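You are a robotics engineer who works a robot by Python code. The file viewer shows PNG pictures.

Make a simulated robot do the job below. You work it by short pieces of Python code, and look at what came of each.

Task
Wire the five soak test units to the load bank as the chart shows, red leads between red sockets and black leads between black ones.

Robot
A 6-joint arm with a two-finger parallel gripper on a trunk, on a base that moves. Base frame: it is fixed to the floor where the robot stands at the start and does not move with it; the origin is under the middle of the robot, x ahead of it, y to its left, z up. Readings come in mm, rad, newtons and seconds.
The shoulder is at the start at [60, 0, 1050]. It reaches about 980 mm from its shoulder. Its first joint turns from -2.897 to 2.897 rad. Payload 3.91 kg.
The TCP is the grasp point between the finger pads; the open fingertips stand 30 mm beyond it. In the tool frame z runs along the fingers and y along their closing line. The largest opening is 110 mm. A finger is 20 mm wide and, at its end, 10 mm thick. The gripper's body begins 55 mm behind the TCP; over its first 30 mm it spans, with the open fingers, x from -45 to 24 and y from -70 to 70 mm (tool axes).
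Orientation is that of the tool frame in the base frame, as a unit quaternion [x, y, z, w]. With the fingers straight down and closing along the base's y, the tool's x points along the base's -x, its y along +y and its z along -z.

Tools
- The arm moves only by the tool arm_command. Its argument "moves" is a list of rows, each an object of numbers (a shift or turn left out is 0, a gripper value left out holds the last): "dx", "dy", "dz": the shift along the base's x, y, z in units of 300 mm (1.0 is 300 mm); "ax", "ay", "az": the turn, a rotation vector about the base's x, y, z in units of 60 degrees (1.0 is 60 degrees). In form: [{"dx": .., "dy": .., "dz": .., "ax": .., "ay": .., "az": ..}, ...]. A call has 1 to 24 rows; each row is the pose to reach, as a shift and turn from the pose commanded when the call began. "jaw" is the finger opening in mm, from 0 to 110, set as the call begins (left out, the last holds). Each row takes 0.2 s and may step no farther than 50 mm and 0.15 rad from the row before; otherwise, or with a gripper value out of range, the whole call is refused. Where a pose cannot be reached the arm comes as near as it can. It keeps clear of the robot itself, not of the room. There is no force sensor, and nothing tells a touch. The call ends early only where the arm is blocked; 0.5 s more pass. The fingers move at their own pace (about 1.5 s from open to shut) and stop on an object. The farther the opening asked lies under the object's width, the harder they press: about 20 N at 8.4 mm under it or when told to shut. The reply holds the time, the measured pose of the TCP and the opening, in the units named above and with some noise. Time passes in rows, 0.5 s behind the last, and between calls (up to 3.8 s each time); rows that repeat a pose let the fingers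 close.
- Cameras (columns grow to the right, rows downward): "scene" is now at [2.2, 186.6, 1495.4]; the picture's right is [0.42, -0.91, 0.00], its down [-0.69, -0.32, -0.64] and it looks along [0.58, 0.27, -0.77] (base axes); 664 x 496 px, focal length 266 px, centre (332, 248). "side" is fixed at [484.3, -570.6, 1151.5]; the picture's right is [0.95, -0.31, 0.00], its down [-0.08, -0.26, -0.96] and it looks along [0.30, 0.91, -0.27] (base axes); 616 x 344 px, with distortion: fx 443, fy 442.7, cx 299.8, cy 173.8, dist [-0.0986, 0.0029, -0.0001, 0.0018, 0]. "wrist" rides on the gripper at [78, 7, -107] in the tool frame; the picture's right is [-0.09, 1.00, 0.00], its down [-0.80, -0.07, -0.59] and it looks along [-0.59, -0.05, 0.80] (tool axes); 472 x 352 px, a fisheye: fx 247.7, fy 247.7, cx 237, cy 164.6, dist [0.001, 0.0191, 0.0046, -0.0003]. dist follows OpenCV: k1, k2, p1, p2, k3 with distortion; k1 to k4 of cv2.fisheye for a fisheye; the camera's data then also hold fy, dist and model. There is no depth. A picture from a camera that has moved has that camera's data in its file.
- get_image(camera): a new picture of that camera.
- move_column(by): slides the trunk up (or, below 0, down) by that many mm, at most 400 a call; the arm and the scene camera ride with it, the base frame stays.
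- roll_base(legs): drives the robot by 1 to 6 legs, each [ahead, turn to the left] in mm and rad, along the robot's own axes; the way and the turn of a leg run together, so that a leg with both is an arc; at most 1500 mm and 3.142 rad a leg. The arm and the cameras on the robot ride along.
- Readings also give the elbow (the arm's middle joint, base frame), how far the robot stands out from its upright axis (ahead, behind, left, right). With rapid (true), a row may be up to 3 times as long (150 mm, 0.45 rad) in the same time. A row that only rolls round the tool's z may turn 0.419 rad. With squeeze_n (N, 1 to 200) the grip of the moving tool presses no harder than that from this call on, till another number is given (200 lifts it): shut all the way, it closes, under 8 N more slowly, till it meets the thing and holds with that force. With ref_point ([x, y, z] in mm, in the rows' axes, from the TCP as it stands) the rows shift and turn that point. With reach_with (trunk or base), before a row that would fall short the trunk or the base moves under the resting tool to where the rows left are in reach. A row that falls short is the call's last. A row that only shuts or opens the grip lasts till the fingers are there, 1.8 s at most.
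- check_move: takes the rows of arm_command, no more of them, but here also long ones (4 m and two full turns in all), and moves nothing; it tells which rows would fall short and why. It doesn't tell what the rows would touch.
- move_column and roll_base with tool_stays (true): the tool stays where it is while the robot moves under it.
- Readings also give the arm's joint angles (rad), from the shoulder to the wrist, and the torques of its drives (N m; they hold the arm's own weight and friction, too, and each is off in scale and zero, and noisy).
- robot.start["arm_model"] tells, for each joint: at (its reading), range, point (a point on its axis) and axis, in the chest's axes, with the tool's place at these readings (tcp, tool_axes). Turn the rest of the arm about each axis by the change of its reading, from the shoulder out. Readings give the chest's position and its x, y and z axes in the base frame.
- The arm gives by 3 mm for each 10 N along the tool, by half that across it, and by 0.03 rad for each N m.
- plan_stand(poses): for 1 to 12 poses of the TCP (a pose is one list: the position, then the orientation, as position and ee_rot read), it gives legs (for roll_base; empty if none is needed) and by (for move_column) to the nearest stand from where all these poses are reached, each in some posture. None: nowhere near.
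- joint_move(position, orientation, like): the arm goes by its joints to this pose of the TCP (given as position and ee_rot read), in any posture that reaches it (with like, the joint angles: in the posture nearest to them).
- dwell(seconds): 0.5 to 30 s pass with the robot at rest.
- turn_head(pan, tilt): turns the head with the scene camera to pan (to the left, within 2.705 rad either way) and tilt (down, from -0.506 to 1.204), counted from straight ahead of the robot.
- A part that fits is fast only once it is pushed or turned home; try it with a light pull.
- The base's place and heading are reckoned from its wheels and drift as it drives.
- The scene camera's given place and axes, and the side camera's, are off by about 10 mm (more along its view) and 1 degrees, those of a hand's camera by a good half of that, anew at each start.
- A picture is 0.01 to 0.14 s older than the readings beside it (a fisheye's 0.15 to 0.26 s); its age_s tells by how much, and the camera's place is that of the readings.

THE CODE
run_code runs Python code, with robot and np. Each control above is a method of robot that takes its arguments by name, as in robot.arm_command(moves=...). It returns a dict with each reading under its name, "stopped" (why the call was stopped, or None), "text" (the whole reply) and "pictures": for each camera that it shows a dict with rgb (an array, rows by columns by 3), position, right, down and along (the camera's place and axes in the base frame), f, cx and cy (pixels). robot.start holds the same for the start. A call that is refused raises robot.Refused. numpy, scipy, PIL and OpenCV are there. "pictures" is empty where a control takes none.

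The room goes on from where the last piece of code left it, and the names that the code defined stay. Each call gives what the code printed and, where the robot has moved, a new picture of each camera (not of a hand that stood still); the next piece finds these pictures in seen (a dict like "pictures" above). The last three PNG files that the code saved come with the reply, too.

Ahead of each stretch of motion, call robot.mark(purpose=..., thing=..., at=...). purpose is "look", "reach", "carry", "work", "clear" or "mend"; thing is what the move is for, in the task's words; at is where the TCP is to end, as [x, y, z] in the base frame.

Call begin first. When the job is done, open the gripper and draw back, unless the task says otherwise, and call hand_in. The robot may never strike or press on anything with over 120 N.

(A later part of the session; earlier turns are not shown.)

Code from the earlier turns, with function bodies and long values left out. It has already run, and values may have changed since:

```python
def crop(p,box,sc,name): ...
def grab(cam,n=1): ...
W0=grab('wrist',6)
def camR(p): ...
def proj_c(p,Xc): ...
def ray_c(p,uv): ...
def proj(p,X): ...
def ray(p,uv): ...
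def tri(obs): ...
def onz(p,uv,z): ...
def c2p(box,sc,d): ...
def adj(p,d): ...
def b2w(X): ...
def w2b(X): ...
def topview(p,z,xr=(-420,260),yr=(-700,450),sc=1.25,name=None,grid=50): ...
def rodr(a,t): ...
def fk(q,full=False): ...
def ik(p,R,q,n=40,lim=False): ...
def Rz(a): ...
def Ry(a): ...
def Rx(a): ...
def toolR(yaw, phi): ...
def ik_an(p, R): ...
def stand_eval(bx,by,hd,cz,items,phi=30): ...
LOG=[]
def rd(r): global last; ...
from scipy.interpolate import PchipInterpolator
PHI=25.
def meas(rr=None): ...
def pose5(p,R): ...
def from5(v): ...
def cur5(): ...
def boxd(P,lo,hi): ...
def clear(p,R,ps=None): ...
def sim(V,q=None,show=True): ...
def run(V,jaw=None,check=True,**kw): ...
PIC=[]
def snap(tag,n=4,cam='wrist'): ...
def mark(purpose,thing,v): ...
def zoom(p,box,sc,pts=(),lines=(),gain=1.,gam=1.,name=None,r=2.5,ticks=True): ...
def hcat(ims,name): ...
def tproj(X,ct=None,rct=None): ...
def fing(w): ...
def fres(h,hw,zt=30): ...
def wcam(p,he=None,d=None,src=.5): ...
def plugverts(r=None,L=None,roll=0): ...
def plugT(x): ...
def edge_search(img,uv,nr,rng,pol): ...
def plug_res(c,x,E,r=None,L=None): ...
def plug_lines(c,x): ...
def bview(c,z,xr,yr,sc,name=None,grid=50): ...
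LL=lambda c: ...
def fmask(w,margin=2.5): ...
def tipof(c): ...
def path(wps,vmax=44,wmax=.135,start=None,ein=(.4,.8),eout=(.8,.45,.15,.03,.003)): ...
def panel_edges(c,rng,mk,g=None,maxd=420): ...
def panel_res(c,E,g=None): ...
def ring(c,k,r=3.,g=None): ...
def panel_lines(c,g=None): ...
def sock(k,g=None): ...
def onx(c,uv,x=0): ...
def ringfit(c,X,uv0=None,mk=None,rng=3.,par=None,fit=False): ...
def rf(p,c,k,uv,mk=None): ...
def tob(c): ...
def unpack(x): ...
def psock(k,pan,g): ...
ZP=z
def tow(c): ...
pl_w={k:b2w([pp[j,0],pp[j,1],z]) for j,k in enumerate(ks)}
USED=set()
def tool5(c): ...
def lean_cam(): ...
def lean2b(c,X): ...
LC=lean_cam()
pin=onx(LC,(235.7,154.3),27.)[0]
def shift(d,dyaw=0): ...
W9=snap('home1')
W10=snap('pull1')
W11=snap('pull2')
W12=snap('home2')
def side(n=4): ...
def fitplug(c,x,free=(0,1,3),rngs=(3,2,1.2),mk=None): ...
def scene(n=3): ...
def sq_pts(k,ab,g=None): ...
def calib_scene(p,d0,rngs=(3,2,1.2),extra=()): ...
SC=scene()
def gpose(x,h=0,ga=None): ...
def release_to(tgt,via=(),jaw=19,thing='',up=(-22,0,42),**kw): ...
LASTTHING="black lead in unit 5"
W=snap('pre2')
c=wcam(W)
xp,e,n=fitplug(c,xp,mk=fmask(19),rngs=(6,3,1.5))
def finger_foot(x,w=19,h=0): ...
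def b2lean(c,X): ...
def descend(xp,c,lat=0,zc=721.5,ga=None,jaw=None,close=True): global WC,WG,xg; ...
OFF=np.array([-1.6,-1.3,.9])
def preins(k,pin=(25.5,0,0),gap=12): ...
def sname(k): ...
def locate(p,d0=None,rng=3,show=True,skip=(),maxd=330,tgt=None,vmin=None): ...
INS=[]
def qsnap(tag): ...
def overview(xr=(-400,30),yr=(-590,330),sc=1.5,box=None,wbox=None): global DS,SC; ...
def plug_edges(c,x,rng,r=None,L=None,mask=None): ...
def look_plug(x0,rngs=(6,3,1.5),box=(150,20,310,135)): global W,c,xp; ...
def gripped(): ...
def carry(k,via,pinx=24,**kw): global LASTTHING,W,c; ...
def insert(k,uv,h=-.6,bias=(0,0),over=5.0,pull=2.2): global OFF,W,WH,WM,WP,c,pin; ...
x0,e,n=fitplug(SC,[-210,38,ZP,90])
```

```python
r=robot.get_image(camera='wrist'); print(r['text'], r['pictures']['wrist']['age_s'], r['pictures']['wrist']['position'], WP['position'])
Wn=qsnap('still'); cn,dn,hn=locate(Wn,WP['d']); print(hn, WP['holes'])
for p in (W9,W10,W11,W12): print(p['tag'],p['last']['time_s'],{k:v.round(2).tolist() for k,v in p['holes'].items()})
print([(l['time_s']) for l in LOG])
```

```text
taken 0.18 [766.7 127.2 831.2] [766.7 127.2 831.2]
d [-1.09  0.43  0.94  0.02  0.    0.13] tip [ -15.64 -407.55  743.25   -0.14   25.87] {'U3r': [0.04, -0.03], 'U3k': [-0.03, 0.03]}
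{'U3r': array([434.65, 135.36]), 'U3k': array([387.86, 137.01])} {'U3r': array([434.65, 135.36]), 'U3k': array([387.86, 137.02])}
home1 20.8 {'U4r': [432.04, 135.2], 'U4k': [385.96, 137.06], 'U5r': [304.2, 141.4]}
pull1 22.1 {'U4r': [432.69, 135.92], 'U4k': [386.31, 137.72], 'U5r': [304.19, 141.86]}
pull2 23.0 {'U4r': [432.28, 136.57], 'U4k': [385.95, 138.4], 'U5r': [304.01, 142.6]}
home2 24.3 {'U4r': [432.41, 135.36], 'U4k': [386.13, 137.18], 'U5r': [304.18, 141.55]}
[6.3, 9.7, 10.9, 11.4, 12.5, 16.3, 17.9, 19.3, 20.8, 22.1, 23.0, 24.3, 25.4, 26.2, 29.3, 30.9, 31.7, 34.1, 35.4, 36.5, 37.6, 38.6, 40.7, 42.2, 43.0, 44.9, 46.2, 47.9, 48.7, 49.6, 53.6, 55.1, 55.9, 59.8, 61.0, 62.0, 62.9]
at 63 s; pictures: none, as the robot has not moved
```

```python
path.__defaults__=(44,.135,None,(.4,.8),(.8,.45,.15,.03,.003,.0005))
_path0=path
def path(wps,vmax=44,wmax=.135,start=None,ein=(.4,.8),eout=(.8,.45,.15,.03,.003,.0005)):
    W=np.array([cur5() if start is None else start]+[list(w) for w in wps],float)
    d=np.maximum(np.linalg.norm(np.diff(W[:,:3],axis=0),axis=1)/vmax,np.radians(np.hypot(*np.diff(W[:,3:],axis=0).T))/wmax)+1e-6
    t=np.r_[0,np.cumsum(d)]; f=PchipInterpolator(t,W); tt=np.linspace(0,t[-1],400); V=f(tt); Ps=[from5(v) for v in V]
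    dp=np.linalg.norm(np.diff([p for p,_ in Ps],axis=0),axis=1); da=np.radians(np.hypot(*np.diff(V[:,3:],axis=0).T))
    c=np.r_[0,np.cumsum(np.maximum(dp/vmax,da/wmax)+1e-9)]; L=c[-1]
    ein=list(ein); eout=list(eout)
    if eout==[.6,.2,.02]: eout=[.7,.25,.03,.004]
    while ein and sum(ein)+sum(eout)>L+.8: ein.pop()
    while len(eout)>4 and sum(eout[1:])>L: eout.pop(0)
    w=np.array(ein+[1.]*max(0,int(np.ceil(L-sum(ein)-sum(eout))))+eout)
    return [f(np.interp(x,c,tt)) for x in np.cumsum(w)/w.sum()*L]
x0,e,n=fitplug(SC,[-82,-277,ZP,22]); print(x0,e,n)
release_to(gpose(x0,38),via=[(-62,-335,792,12,PHI)],thing="free plug of unit 4's red lead")
look_plug(x0)
```

```text
[ -85.48 -278.94  724.58   27.      0.  ] 0.47314975671307413 15
t 63.7 cmd [ -17.7  -406.86  740.64   -0.29   25.  ] meas-cmd [-1.55 -1.08  0.73  0.14 -0.19] jaw 19.5 tq [0.49, -24.24, -0.66, -8.53, -0.01, -0.56, 0.06]
rows 11 ok True q_end [ 0.18  0.56  1.68  0.47  0.6  -1.  ] margin [2.57 1.29 0.88 2.39 1.36 2.  ] maxstep 0.14 minJ5 0.60 clear hand/arm/table [ 14.54  31.24 101.33]
t 66.0 cmd [ -96.61 -284.61  762.58   27.     25.  ] meas-cmd [-1.84 -1.11  2.15  0.26  0.11] jaw 19.5 tq [0.72, -20.32, -0.67, -7.9, 0.25, -0.47, -0.03]
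cam in tool (meas) [  78.76    7.12 -104.97] (cmd) [  80.1     6.64 -107.67] rot [ 0.05  0.08 -0.05] [ 0.17 -0.08  0.21]
plug [ -84.43 -279.43  724.58   22.52    0.  ] rms 0.27 60 tip [ -98.22 -285.65  764.05   27.21   25.14] pitch-free [ -84.74 -279.56  724.58   22.54   -2.4 ]
at 66 s; pictures: scene, wrist, side, a.png
```

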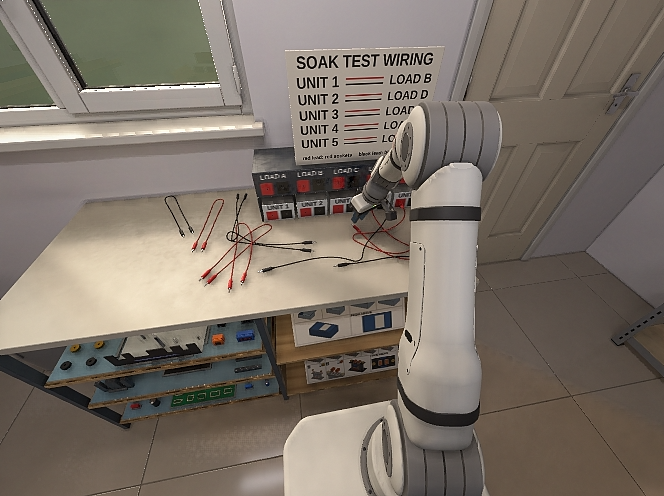

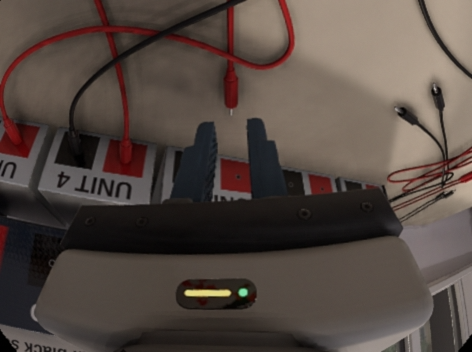

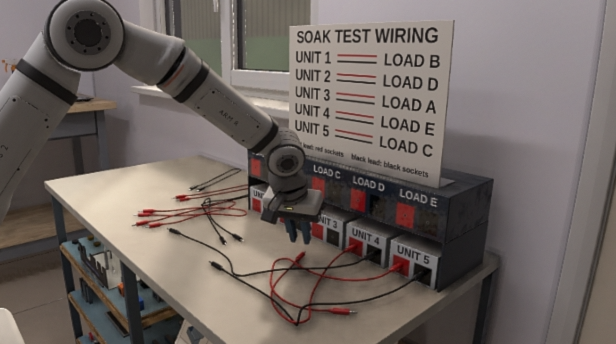

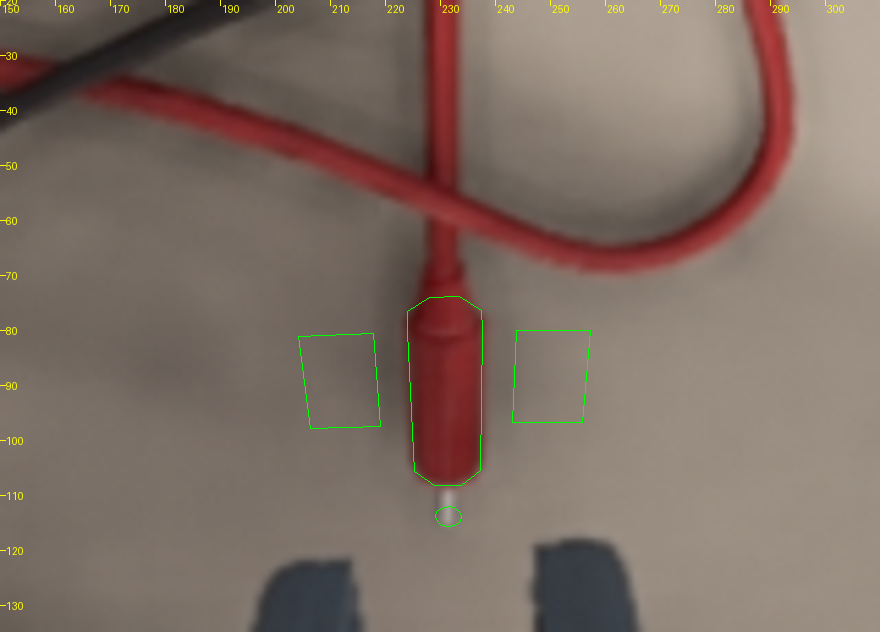

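```python
cg=descend(xp,c,lat=0,zc=721.0)
if gripped(): carry('Er',[cur5()+[22,2,16,-3,0],(-66,-330,800,14,PHI),(-62,-440,852,4,PHI)],vmax=38)
```

```text
rows 8 ok True q_end [ 0.17  0.61  1.72  0.5   0.49 -0.96] margin [2.68 1.45 0.85 2.36 1.41 1.99] maxstep 0.04 minJ5 0.49 clear hand/arm/table [76.43 96.88 68.05]
t 67.7 cmd [ -94.37 -283.18  721.     22.52   25.  ] meas-cmd [-0.93 -1.14  2.85  0.09  0.19] jaw 19.5 tq [0.45, -18.39, -0.96, -6.11, 0.0, -0.26, -0.11]
cam in tool (meas) [  78.42    5.16 -106.62] (cmd) [  78.86    4.37 -109.5 ] rot [-0.04 -0.07 -0.04] [ 0.16 -0.13  0.05]
tip [ -95.   -285.08  723.89   22.63   25.17] plug [ -84.96 -280.8   724.58   22.04    0.  ] rms 0.64 65 in hand [10.92  0.09  0.66] dyaw -0.6
t 68.5 cmd [ -94.37 -283.18  721.     22.52   25.  ] meas-cmd [-1.36 -0.69  2.84  0.12  0.13] jaw 9.6 tq [1.75, -17.61, -0.91, -6.64, -0.17, -0.57, -0.03]
cam in tool (meas) [  78.68    5.33 -106.38] (cmd) [  79.18    4.81 -109.43] rot [ 0.12 -0.03  0.  ] [ 0.24 -0.19 -0.01]
rows 13 ok True q_end [ 0.39  0.69  1.19  0.21  0.87 -0.49] margin [2.47 1.37 0.84 2.35 1.14 2.02] maxstep 0.13 minJ5 0.49 clear hand/arm/table [25.42 67.99 74.92]
t 71.2 cmd [ -34.48 -475.13  849.04    0.     25.  ] meas-cmd [-0.24  0.58  0.72  0.04  0.23] jaw 9.5 tq [0.51, -23.96, -0.66, -9.04, 0.16, -0.61, -0.11]
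cam in tool (meas) [  78.94    4.14 -106.94] (cmd) [  79.4     4.4  -107.39] rot [-0.08  0.03  0.01] [ 0.13 -0.09 -0.1 ]
d [-1.5  -0.02  1.38  0.04 -0.01  0.11] tip [ -36.58 -476.    851.15    0.14   25.2 ] {'U3k': [0.26, 0.06], 'Ck': [-0.17, -0.2], 'Dr': [0.15, 0.01], 'Dk': [-0.06, 0.03], 'Ek': [-0.03, 0.02]}
at 71 s; pictures: scene, wrist, side, a.png
```

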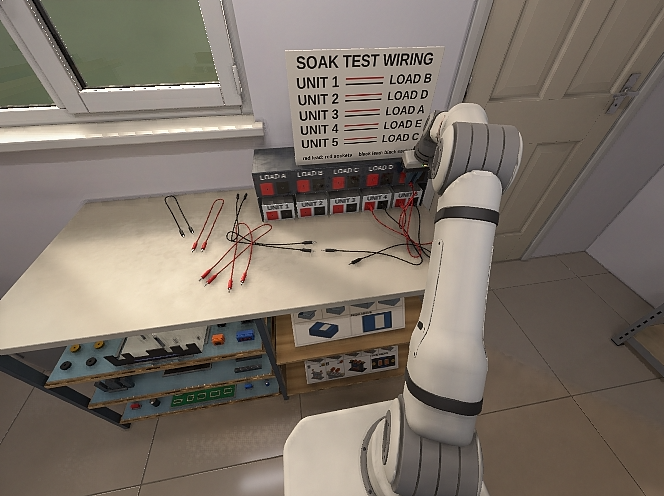

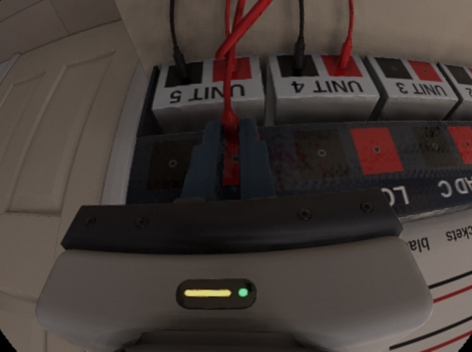

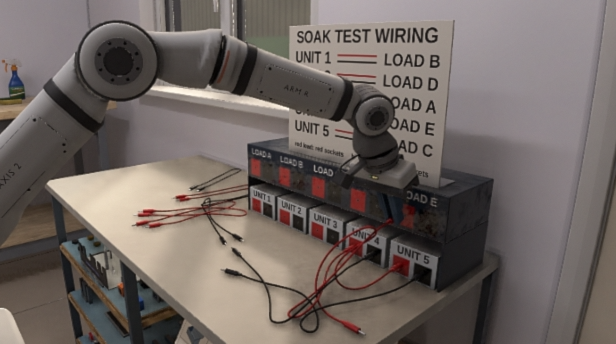

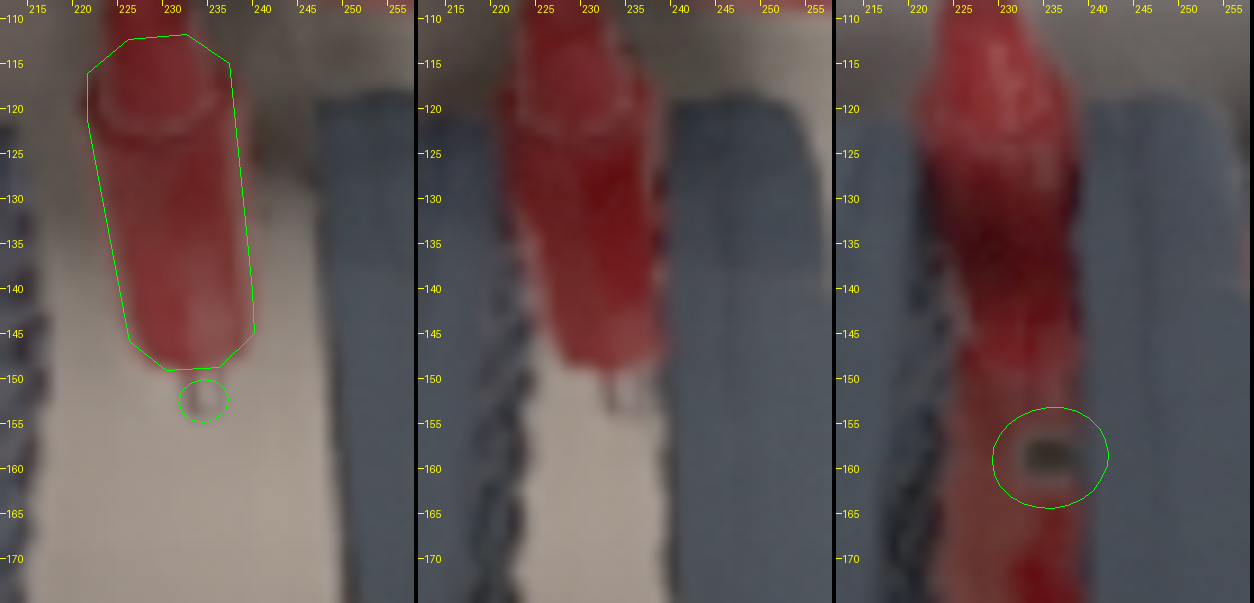

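```python
def chan(p,box=(218,112,250,168),sc=11,chs=(0,1),pts=(),lines=()):
    out=[]
    for ch in chs:
        a=p['f32'][...,ch]; sub=a[box[1]:box[3],max(box[0],226):min(box[2],239)]; lo,hi=np.percentile(sub,[1,99.5]); b=np.clip((a-lo)/(hi-lo),0,1)**.8*255
        out.append(zoom({'f32':np.dstack([b]*3)},box,sc,pts=pts,lines=lines))
    return out
W=snap('preins Er',10)
hcat(chan(WC)+chan(W),'a.png')
```

```text
cam in tool (meas) [  78.94    4.14 -106.94] (cmd) [  79.4     4.4  -107.39] rot [-0.08  0.03  0.01] [ 0.14 -0.09 -0.1 ]
at 71 s; pictures: a.png
```

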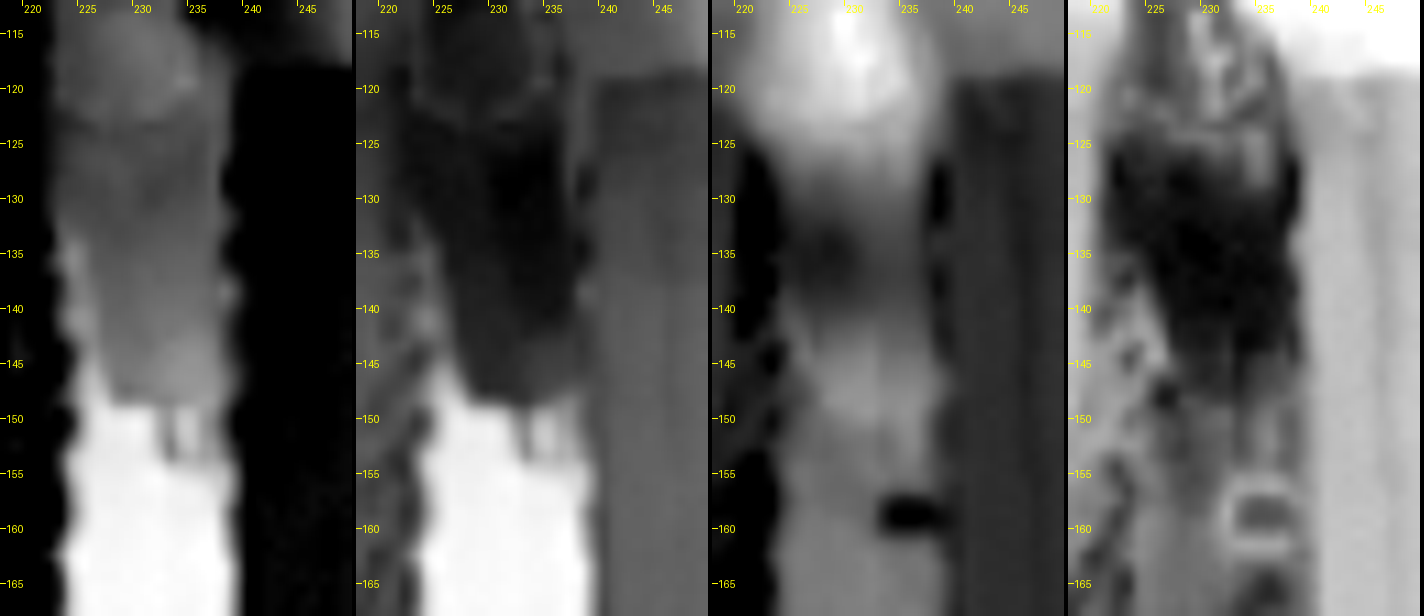

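```python
print(insert('Er',(234.9,152.3),-.3))
overview(box=(120,190,440,344))
```

```text
d [-1.27  0.12  1.16  0.01  0.05  0.04] tip [ -36.38 -475.89  850.92    0.08   25.13] {'U3k': [0.22, 0.03], 'Ck': [-0.14, -0.2], 'Dr': [0.09, 0.01], 'Dk': [-0.17, 0.11], 'Er': [0.39, -0.02], 'Ek': [-0.16, 0.0]}
pin [24.63  0.09 -0.3 ] to go [11.46 -0.29 -0.9 ] OFF [-1.9  -0.75  1.88]
rows 7 ok True q_end [ 0.38  0.74  1.11  0.2   0.9  -0.47] margin [2.47 1.32 1.08 2.64 1.11 2.5 ] maxstep 0.02 minJ5 0.86 clear hand/arm/table [  9.43  52.03 195.1 ]
t 72.8 cmd [ -18.53 -475.42  848.04   -0.08   25.  ] meas-cmd [-3.08  0.56  0.49  0.24  0.11] jaw 9.5 tq [1.15, -24.15, -0.77, -9.14, 0.05, -1.33, -0.01]
half: pin-hole [ 2.9  -0.08 -0.26] dtq5 -0.72
rows 6 ok True q_end [ 0.38  0.77  1.05  0.19  0.92 -0.46] margin [2.48 1.29 1.01 2.65 1.08 2.52] maxstep 0.02 minJ5 0.89 clear hand/arm/table [  0.    40.63 194.9 ]
t 74.1 cmd [  -7.13 -475.42  847.84   -0.08   25.  ] meas-cmd [-5.76 -0.87  0.57  0.35 -0.46] jaw 9.6 tq [-0.47, -24.82, -0.59, -11.89, 0.45, -2.82, 0.04]
home: pin-hole [11.28 -0.04 -0.07] dtq5 -2.21
rows 5 ok True q_end [ 0.38  0.75  1.09  0.2   0.9  -0.47] margin [2.48 1.29 1.02 2.66 1.08 2.53] maxstep 0.02 minJ5 0.90 clear hand/arm/table [  0.    42.6  194.97]
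t 75.2 cmd [ -13.94 -475.42  848.1    -0.08   25.  ] meas-cmd [ 1.1  -0.85  0.12  0.27  0.49] jaw 9.6 tq [2.81, -24.27, -0.77, -7.54, -0.42, 0.22, -0.07]
pull: pin-hole [11.46 -0.06  0.04] dtq5 0.83
True
at 75 s; pictures: scene, wrist, side, a.png, b.png, c.png
```

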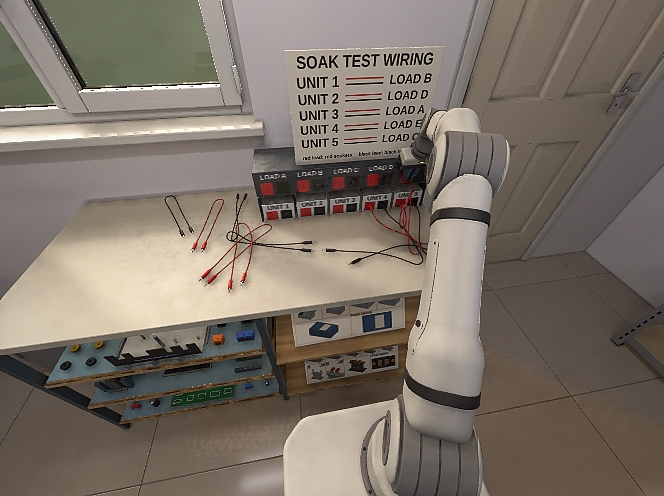

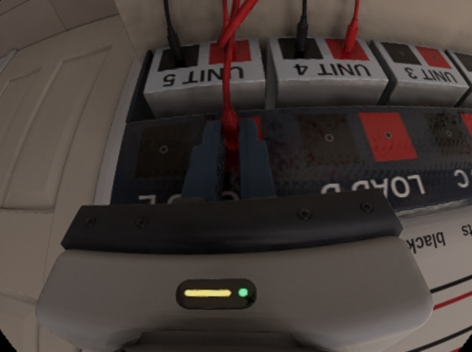

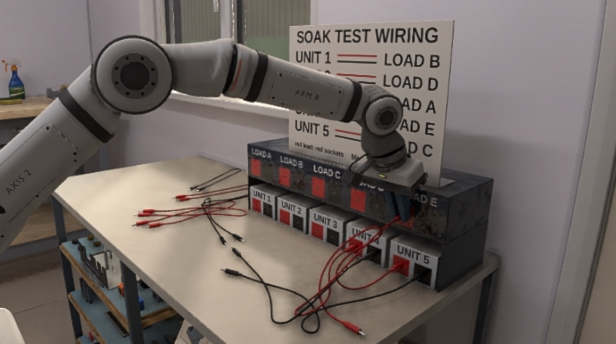

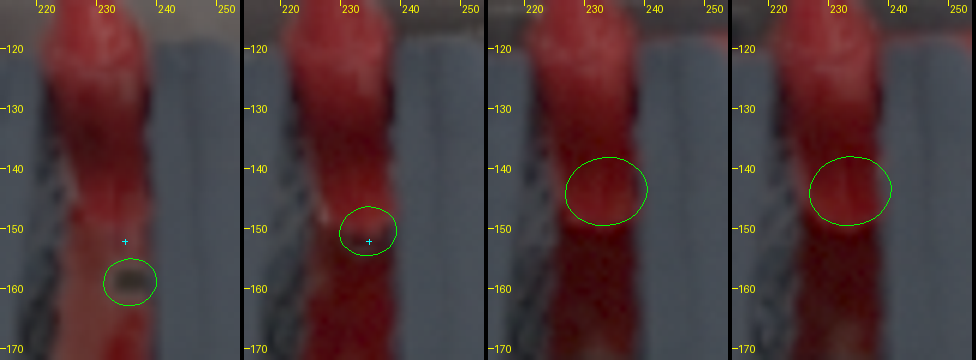

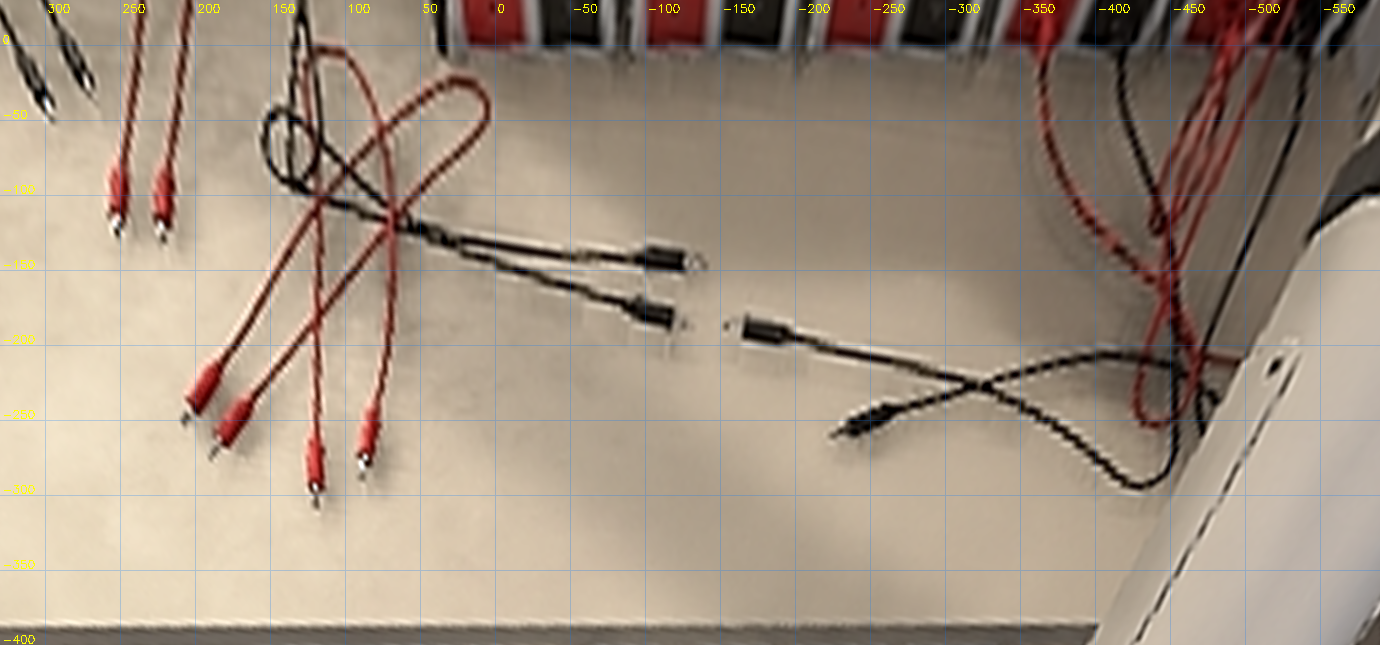

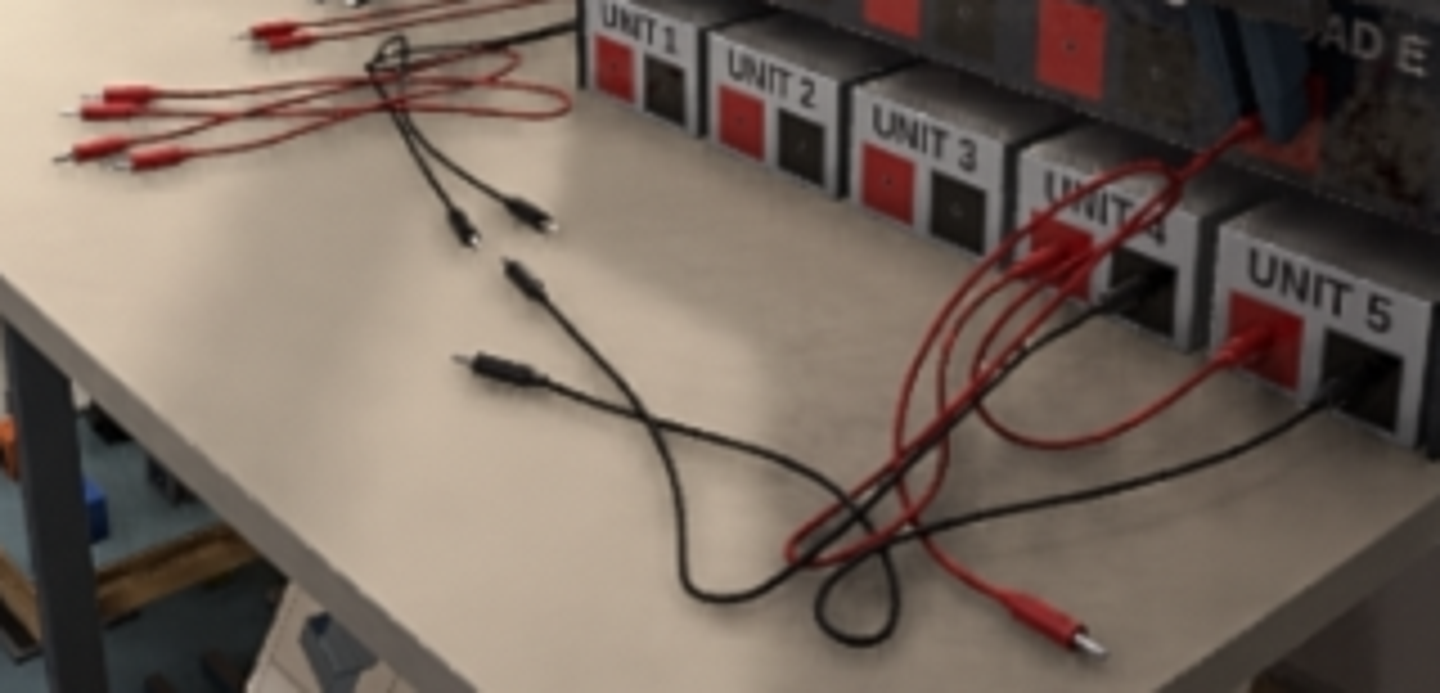

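```python
print([(i,p['tag'],p['last']['time_s']) for i,p in enumerate(PIC)])
pk=[p for p in PIC if p['tag']=='down' and abs(p['last']['time_s']-55.1)<.1][0]; pk0=[p for p in PIC if p['tag']=='pre' and abs(p['last']['time_s']-53.6)<.1][0]
zoom(pk0,(0,80,200,215),6.5,gam=.8,name='a.png'); zoom(SC,(190,185,320,300),9,name='b.png'); zoom(W0,(385,80,472,175),10,gam=.8,name='c.png');
```

```text
[(0, 'pre1', 9.7), (1, 'low1', 10.9), (2, 'low2', 11.4), (3, 'closed1', 12.5), (4, 'preins1', 16.3), (5, 'near1', 17.9), (6, 'half1', 19.3), (7, 'home1', 20.8), (8, 'pull1', 22.1), (9, 'pull2', 23.0), (10, 'home2', 24.3), (11, 'pre2', 29.3), (12, 'down', 30.9), (13, 'closed', 31.7), (14, 'preins U5r', 34.1), (15, 'half U5r', 35.4), (16, 'home U5r', 36.5), (17, 'pull U5r', 37.6), (18, 'pre', 40.7), (19, 'down', 42.2), (20, 'closed', 43.0), (21, 'preins U4r', 44.9), (22, 'half U4r', 46.2), (23, 'home U4r', 47.9), (24, 'pull U4r', 48.7), (25, 'pre', 53.6), (26, 'down', 55.1), (27, 'closed', 55.9), (28, 'preins U4k', 59.8), (29, 'half U4k', 61.0), (30, 'home U4k', 62.0), (31, 'pull U4k', 62.9), (32, 'still', 62.9), (33, 'pre', 66.0), (34, 'down', 67.7), (35, 'closed', 68.5), (36, 'preins Er', 71.2), (37, 'preins Er', 71.2), (38, 'half Er', 72.8), (39, 'home Er', 74.1), (40, 'pull Er', 75.2)]
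at 75 s; pictures: a.png, b.png, c.png
```

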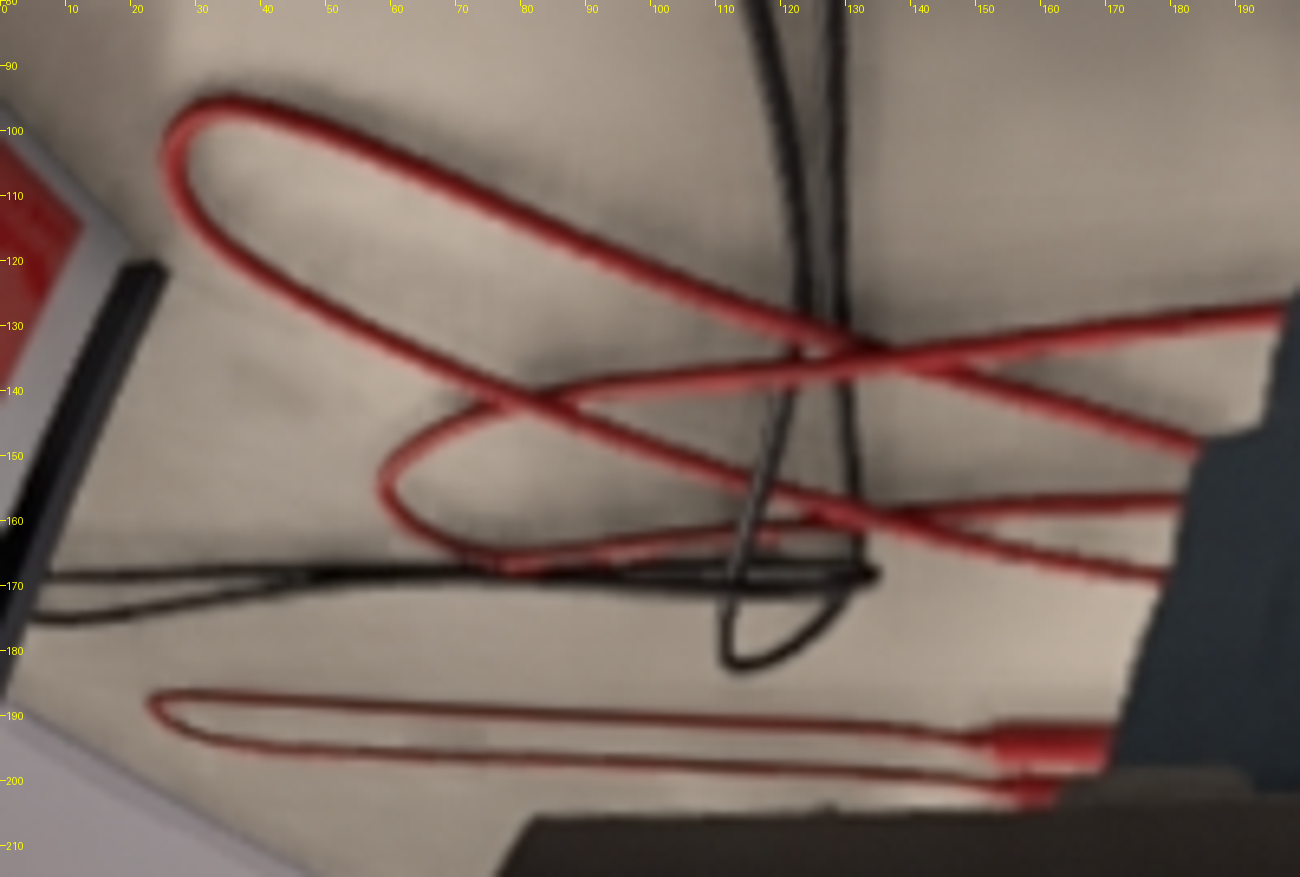

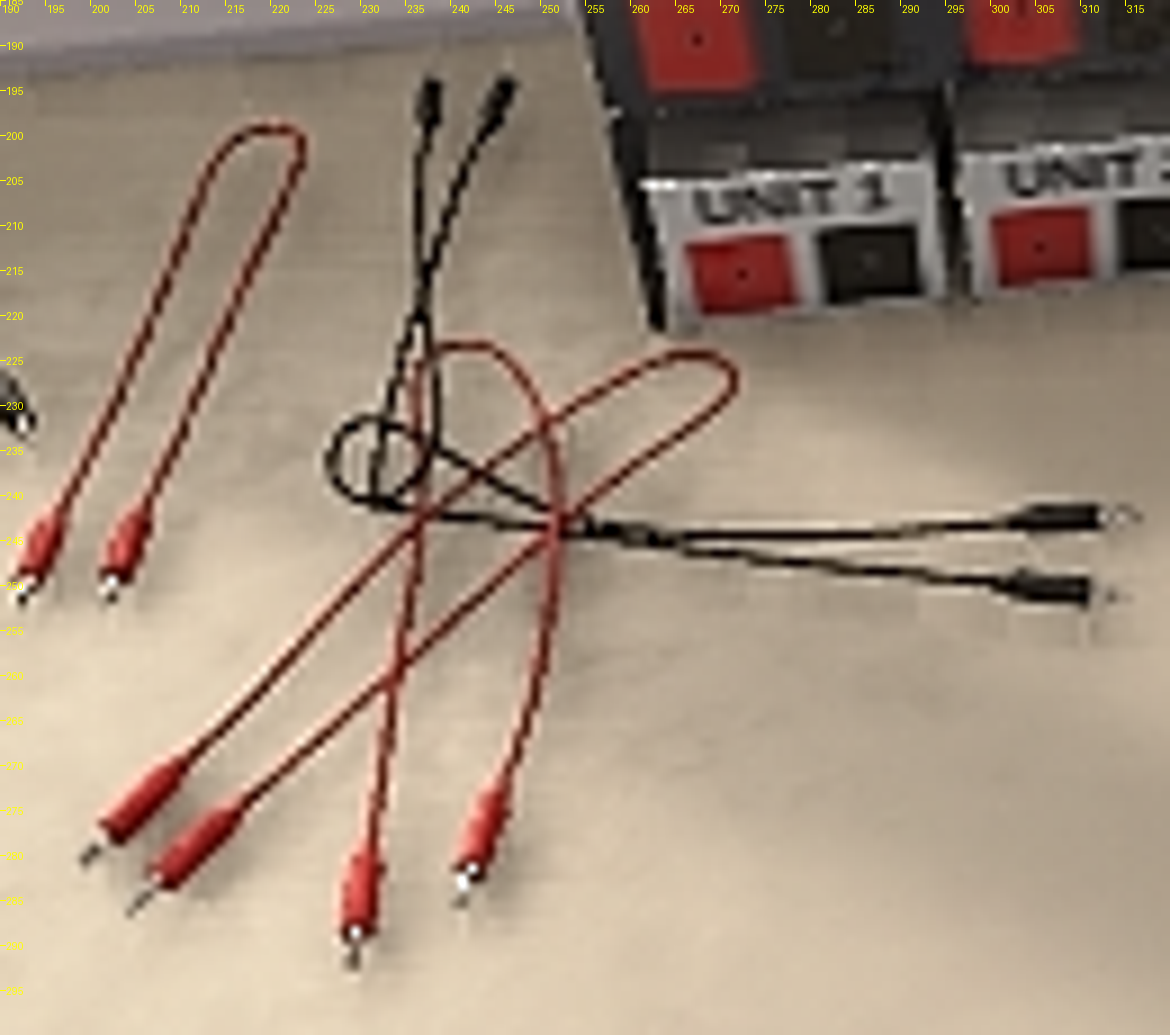

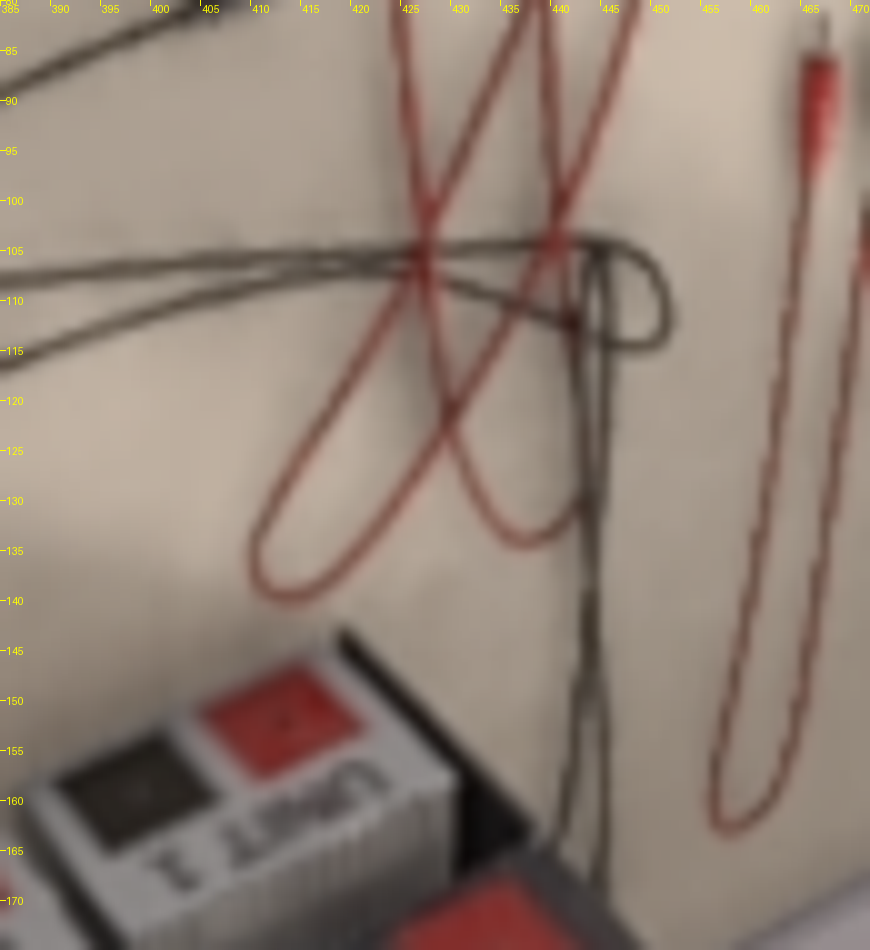

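```python
x0=np.r_[w2b(pl_w['K3a']),-92.5]; x0,e,n=fitplug(SC,x0); print(x0,e,n)
release_to(gpose(x0,38),via=[(-120,-300,880,-42,PHI),(-142,-140,800,-84,PHI)],thing='black lead for unit 3')
look_plug(x0)
```

```text
[-144.55 -125.42  724.58  -96.94    0.  ] 0.3343135356779098 17
t 76.0 cmd [ -13.94 -475.42  848.1    -0.08   25.  ] meas-cmd [-0.03 -1.87  0.41  0.24  0.  ] jaw 18.6 tq [0.16, -24.71, -0.57, -8.87, 0.03, -0.49, -0.01]
rows 20 ok True q_end [-0.34  0.74  1.34 -0.4   1.29  2.19] margin [2.47 1.31 0.96 2.37 0.72 0.81] maxstep 0.27 minJ5 0.76 clear hand/arm/table [ 11.31  53.91 109.64]
t 80.1 cmd [-143.04 -113.01  762.58  -96.94   25.  ] meas-cmd [-1.04 -0.9   1.12 -0.03 -0.04] jaw 18.6 tq [0.36, -23.37, -0.81, -7.78, -0.4, -0.02, -0.1]
cam in tool (meas) [  78.11    7.27 -105.4 ] (cmd) [  76.62    6.3  -106.04] rot [-0.04 -0.05  0.04] [-0.08 -0.06 -0.04]
plug [-143.58 -129.35  724.58  -93.3     0.  ] rms 0.28 61 tip [-143.92 -114.31  763.25  -96.94   24.94] pitch-free [-143.57 -129.12  724.58  -93.5    -1.74]
at 80 s; pictures: scene, wrist, side, a.png
```

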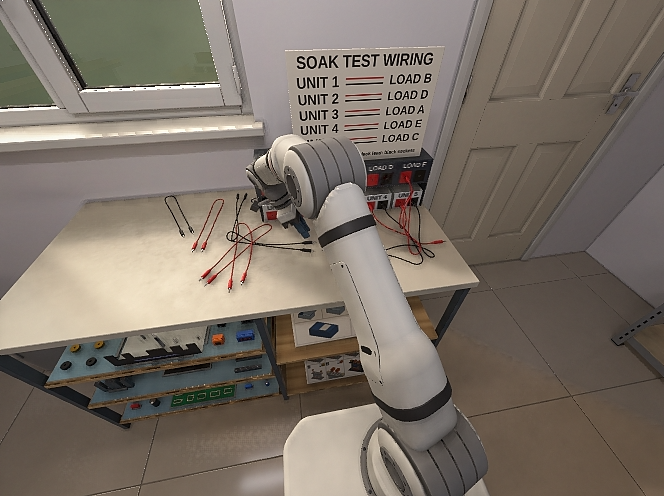

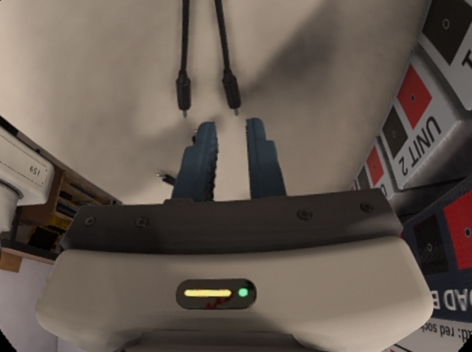

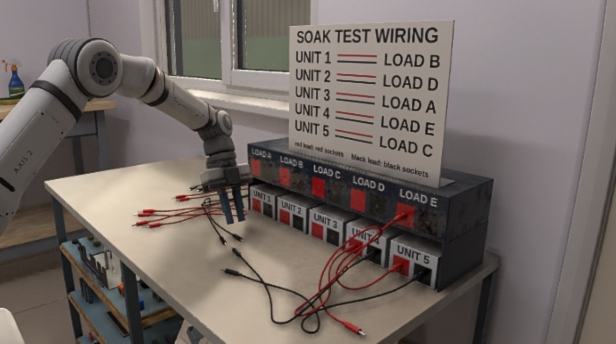

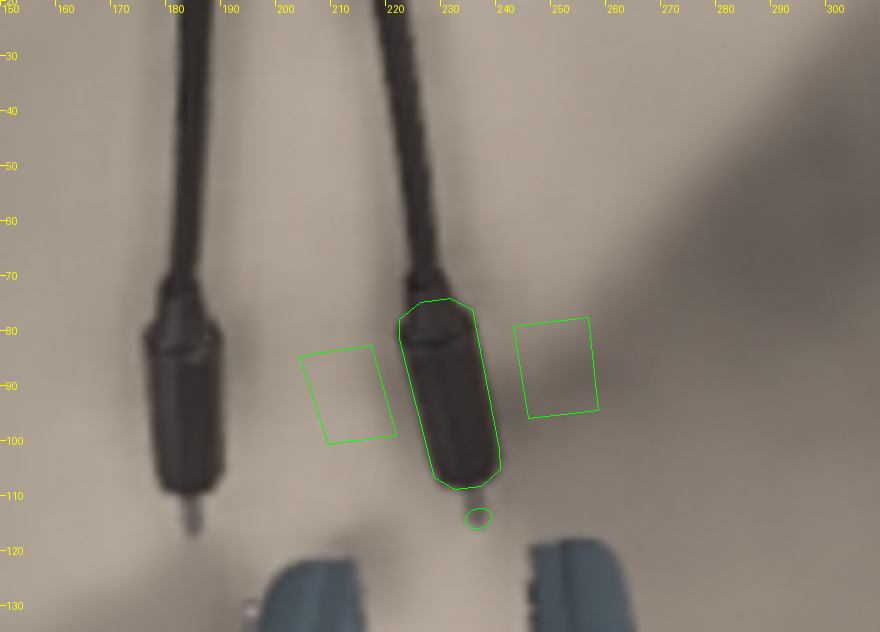

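```python
def carry(k,via,pinx=24,**kw):
    global W,c,LASTTHING
    t=preins(k,(pinx,0,0)); LASTTHING=('red' if k[-1]=='r' else 'black')+' lead to '+sname(k)
    mark('carry',LASTTHING,np.r_[sock(k)-[15,0,0],0,PHI]); run(path(list(via)+[t],**kw)); W=snap('preins '+k,8); c,d,h=locate(W)
    B=(218,112,250,168)
    hcat([zoom(WC,B,9,gam=.55),zoom(W,B,9,gam=.55,lines=[ring(c,k,5.5)])]+chan(W,B,9,(1,)),'a.png')
cg=descend(xp,c,lat=0,zc=721.0,ga=13)
if gripped(): carry('U3k',[cur5()+[3,-18,24,4,0],(-120,-235,768,-52,PHI),(-68,-290,756,-10,PHI)],vmax=36)
overview()
```

```text
rows 8 ok True q_end [-0.34  0.78  1.39 -0.43  1.18  2.18] margin [2.52 1.28 1.17 2.43 0.72 0.81] maxstep 0.04 minJ5 1.18 clear hand/arm/table [65.31 78.23 68.05]
t 81.8 cmd [-141.95 -115.06  721.    -93.3    25.  ] meas-cmd [-0.89 -0.35  1.85 -0.05  0.19] jaw 18.3 tq [-0.44, -20.48, -0.55, -5.67, 0.33, -0.16, -0.03]
cam in tool (meas) [  75.51    7.11 -105.91] (cmd) [  74.81    6.37 -107.17] rot [-0.01 -0.11 -0.03] [ 0.18 -0.08 -0.04]
tip [-142.71 -116.9   723.21  -93.31   25.19] plug [-144.01 -127.87  724.58  -94.65    0.  ] rms 1.04 65 in hand [11.03 -0.66  1.34] dyaw -1.3
t 82.6 cmd [-141.95 -115.06  721.    -93.3    25.  ] meas-cmd [-1.27 -0.09  1.87 -0.03  0.28] jaw 9.8 tq [0.89, -21.29, -0.64, -6.32, -0.16, -0.46, -0.04]
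cam in tool (meas) [  75.51    7.25 -105.88] (cmd) [  75.23    5.98 -107.14] rot [-0.02 -0.08  0.06] [ 0.26 -0.09 -0.01]
rows 18 ok True q_end [ 0.1   0.68  1.52  0.08  0.51 -0.16] margin [2.52 1.29 0.85 2.3  0.82 0.82] maxstep 0.27 minJ5 0.48 clear hand/arm/table [25.04 41.61 80.01]
t 86.3 cmd [ -34.1  -287.8   742.92   -0.     25.  ] meas-cmd [-1.35  0.52  1.8  -0.27  0.03] jaw 9.8 tq [0.49, -23.5, -0.48, -7.87, -0.08, -0.77, 0.0]
cam in tool (meas) [  77.89    4.75 -104.48] (cmd) [  78.42    6.03 -106.62] rot [-0.2  -0.   -0.04] [-0.15  0.28 -0.07]
d [-0.82  1.07  0.35  0.07  0.03  0.04] tip [ -35.75 -287.28  744.06   -0.24   24.91] {'U2k': [0.01, -0.02], 'U3r': [0.0, 0.01], 'Br': [-0.01, 0.01]}
at 86 s; pictures: scene, wrist, side, a.png, b.png
```

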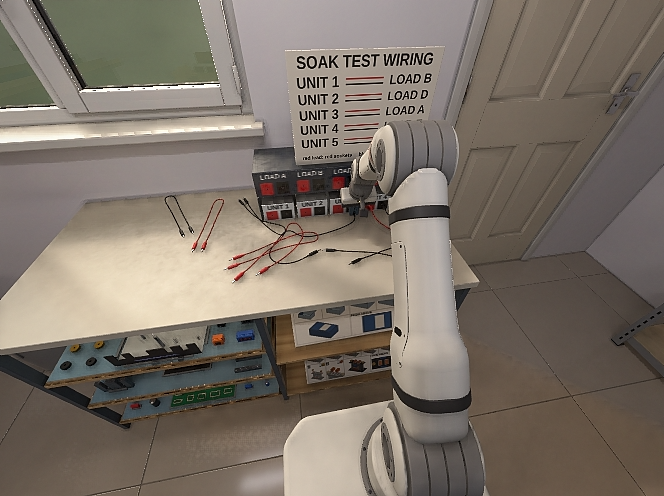

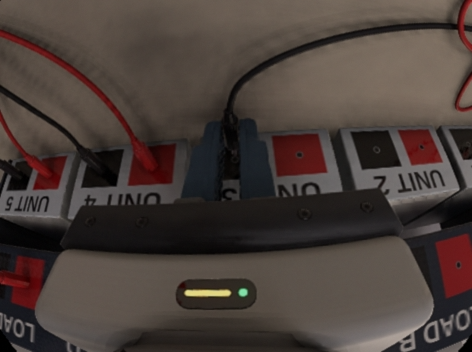

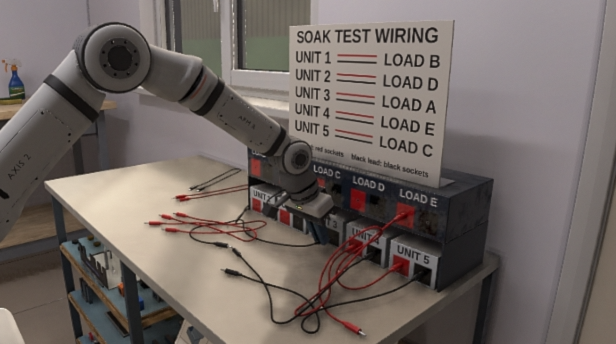

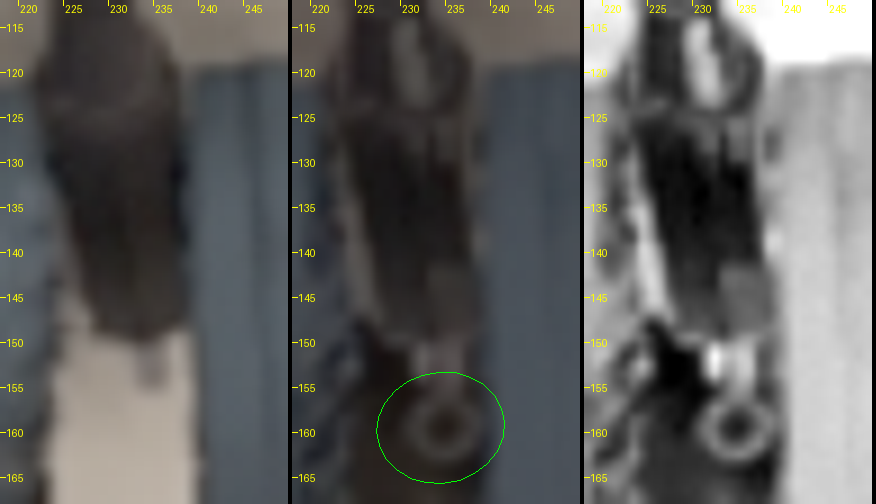

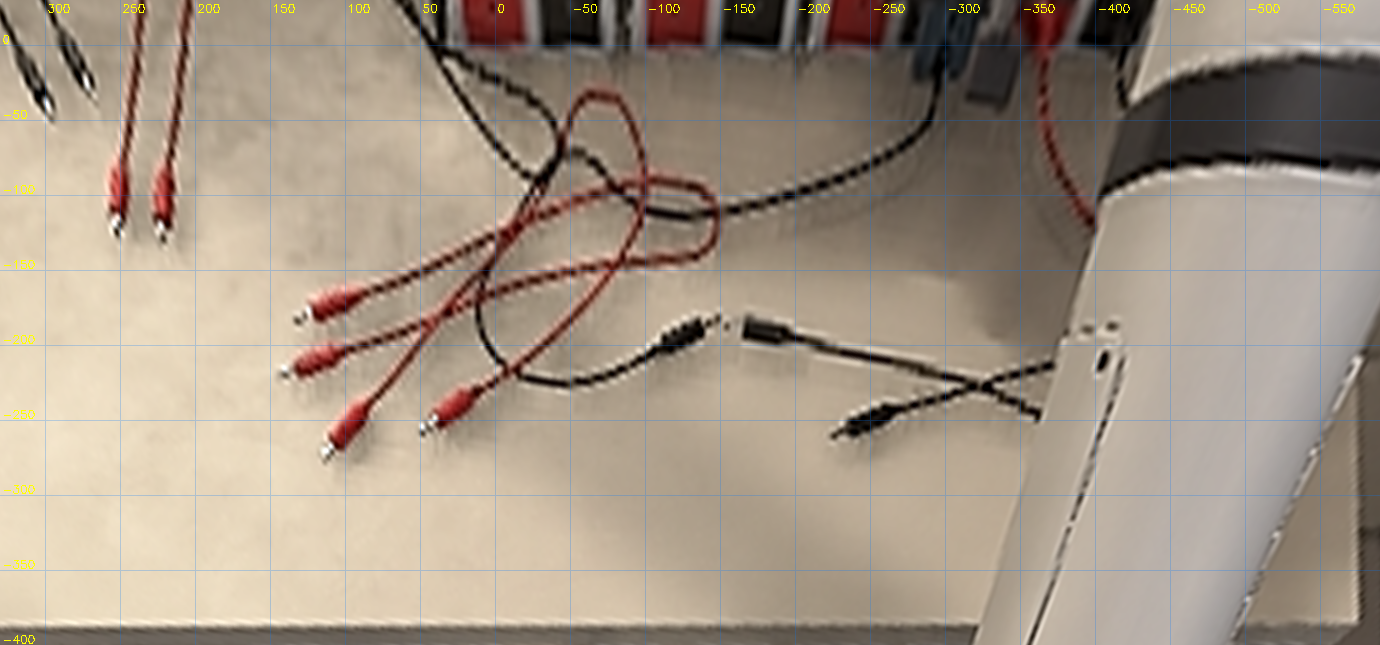

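```python
print(insert('U3k',(234.8,152.7),-.3,over=5.5))
overview(xr=(-330,240),yr=(-300,430),sc=1.6)
```

```text
d [-1.2   0.92  0.77 -0.    0.16  0.01] tip [ -36.2  -287.46  744.45   -0.26   24.78] {'U2r': [0.36, 0.03], 'U2k': [-0.01, 0.03], 'U3r': [0.13, -0.01], 'U3k': [-0.34, 0.02], 'Br': [-0.07, -0.11]}
pin [25.18 -0.03 -0.3 ] to go [11.01 -0.95 -0.75] OFF [-2.09  0.34  1.53]
rows 7 ok True q_end [ 0.1   0.72  1.45  0.08  0.54 -0.16] margin [2.76 1.34 1.05 2.77 1.47 2.83] maxstep 0.02 minJ5 0.51 clear hand/arm/table [ 9.41 26.1  89.12]
t 87.8 cmd [ -18.59 -288.75  742.07    0.26   25.  ] meas-cmd [-3.58 -0.74  1.24  0.09 -0.03] jaw 9.8 tq [0.99, -22.6, -0.73, -8.32, -0.08, -1.13, -0.07]
half: pin-hole [3.39 0.7  0.64] dtq5 -0.36
rows 6 ok True q_end [ 0.1   0.75  1.4   0.08  0.56 -0.16] margin [2.76 1.31 1.1  2.78 1.44 2.83] maxstep 0.02 minJ5 0.54 clear hand/arm/table [ 0.   14.2  88.92]
t 89.1 cmd [  -6.69 -288.75  741.87    0.26   25.  ] meas-cmd [-8.29 -0.33  2.05 -0.18 -0.88] jaw 9.8 tq [-0.31, -24.16, -0.19, -13.26, 0.19, -3.71, -0.09]
home: pin-hole [10.03  0.56  0.6 ] dtq5 -2.94
rows 5 ok True q_end [ 0.1   0.73  1.43  0.08  0.55 -0.16] margin [2.76 1.32 1.13 2.78 1.43 2.84] maxstep 0.02 minJ5 0.55 clear hand/arm/table [ 0.   16.67 89.21]
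t 90.2 cmd [ -15.25 -288.75  742.88    0.26   25.  ] meas-cmd [ 0.37 -0.22  1.07  0.08  0.19] jaw 9.8 tq [2.27, -23.11, -0.77, -6.24, -0.27, -0.19, -0.11]
pull: pin-hole [10.25  0.62  0.52] dtq5 0.58
True
at 90 s; pictures: scene, wrist, side, a.png, b.png
```

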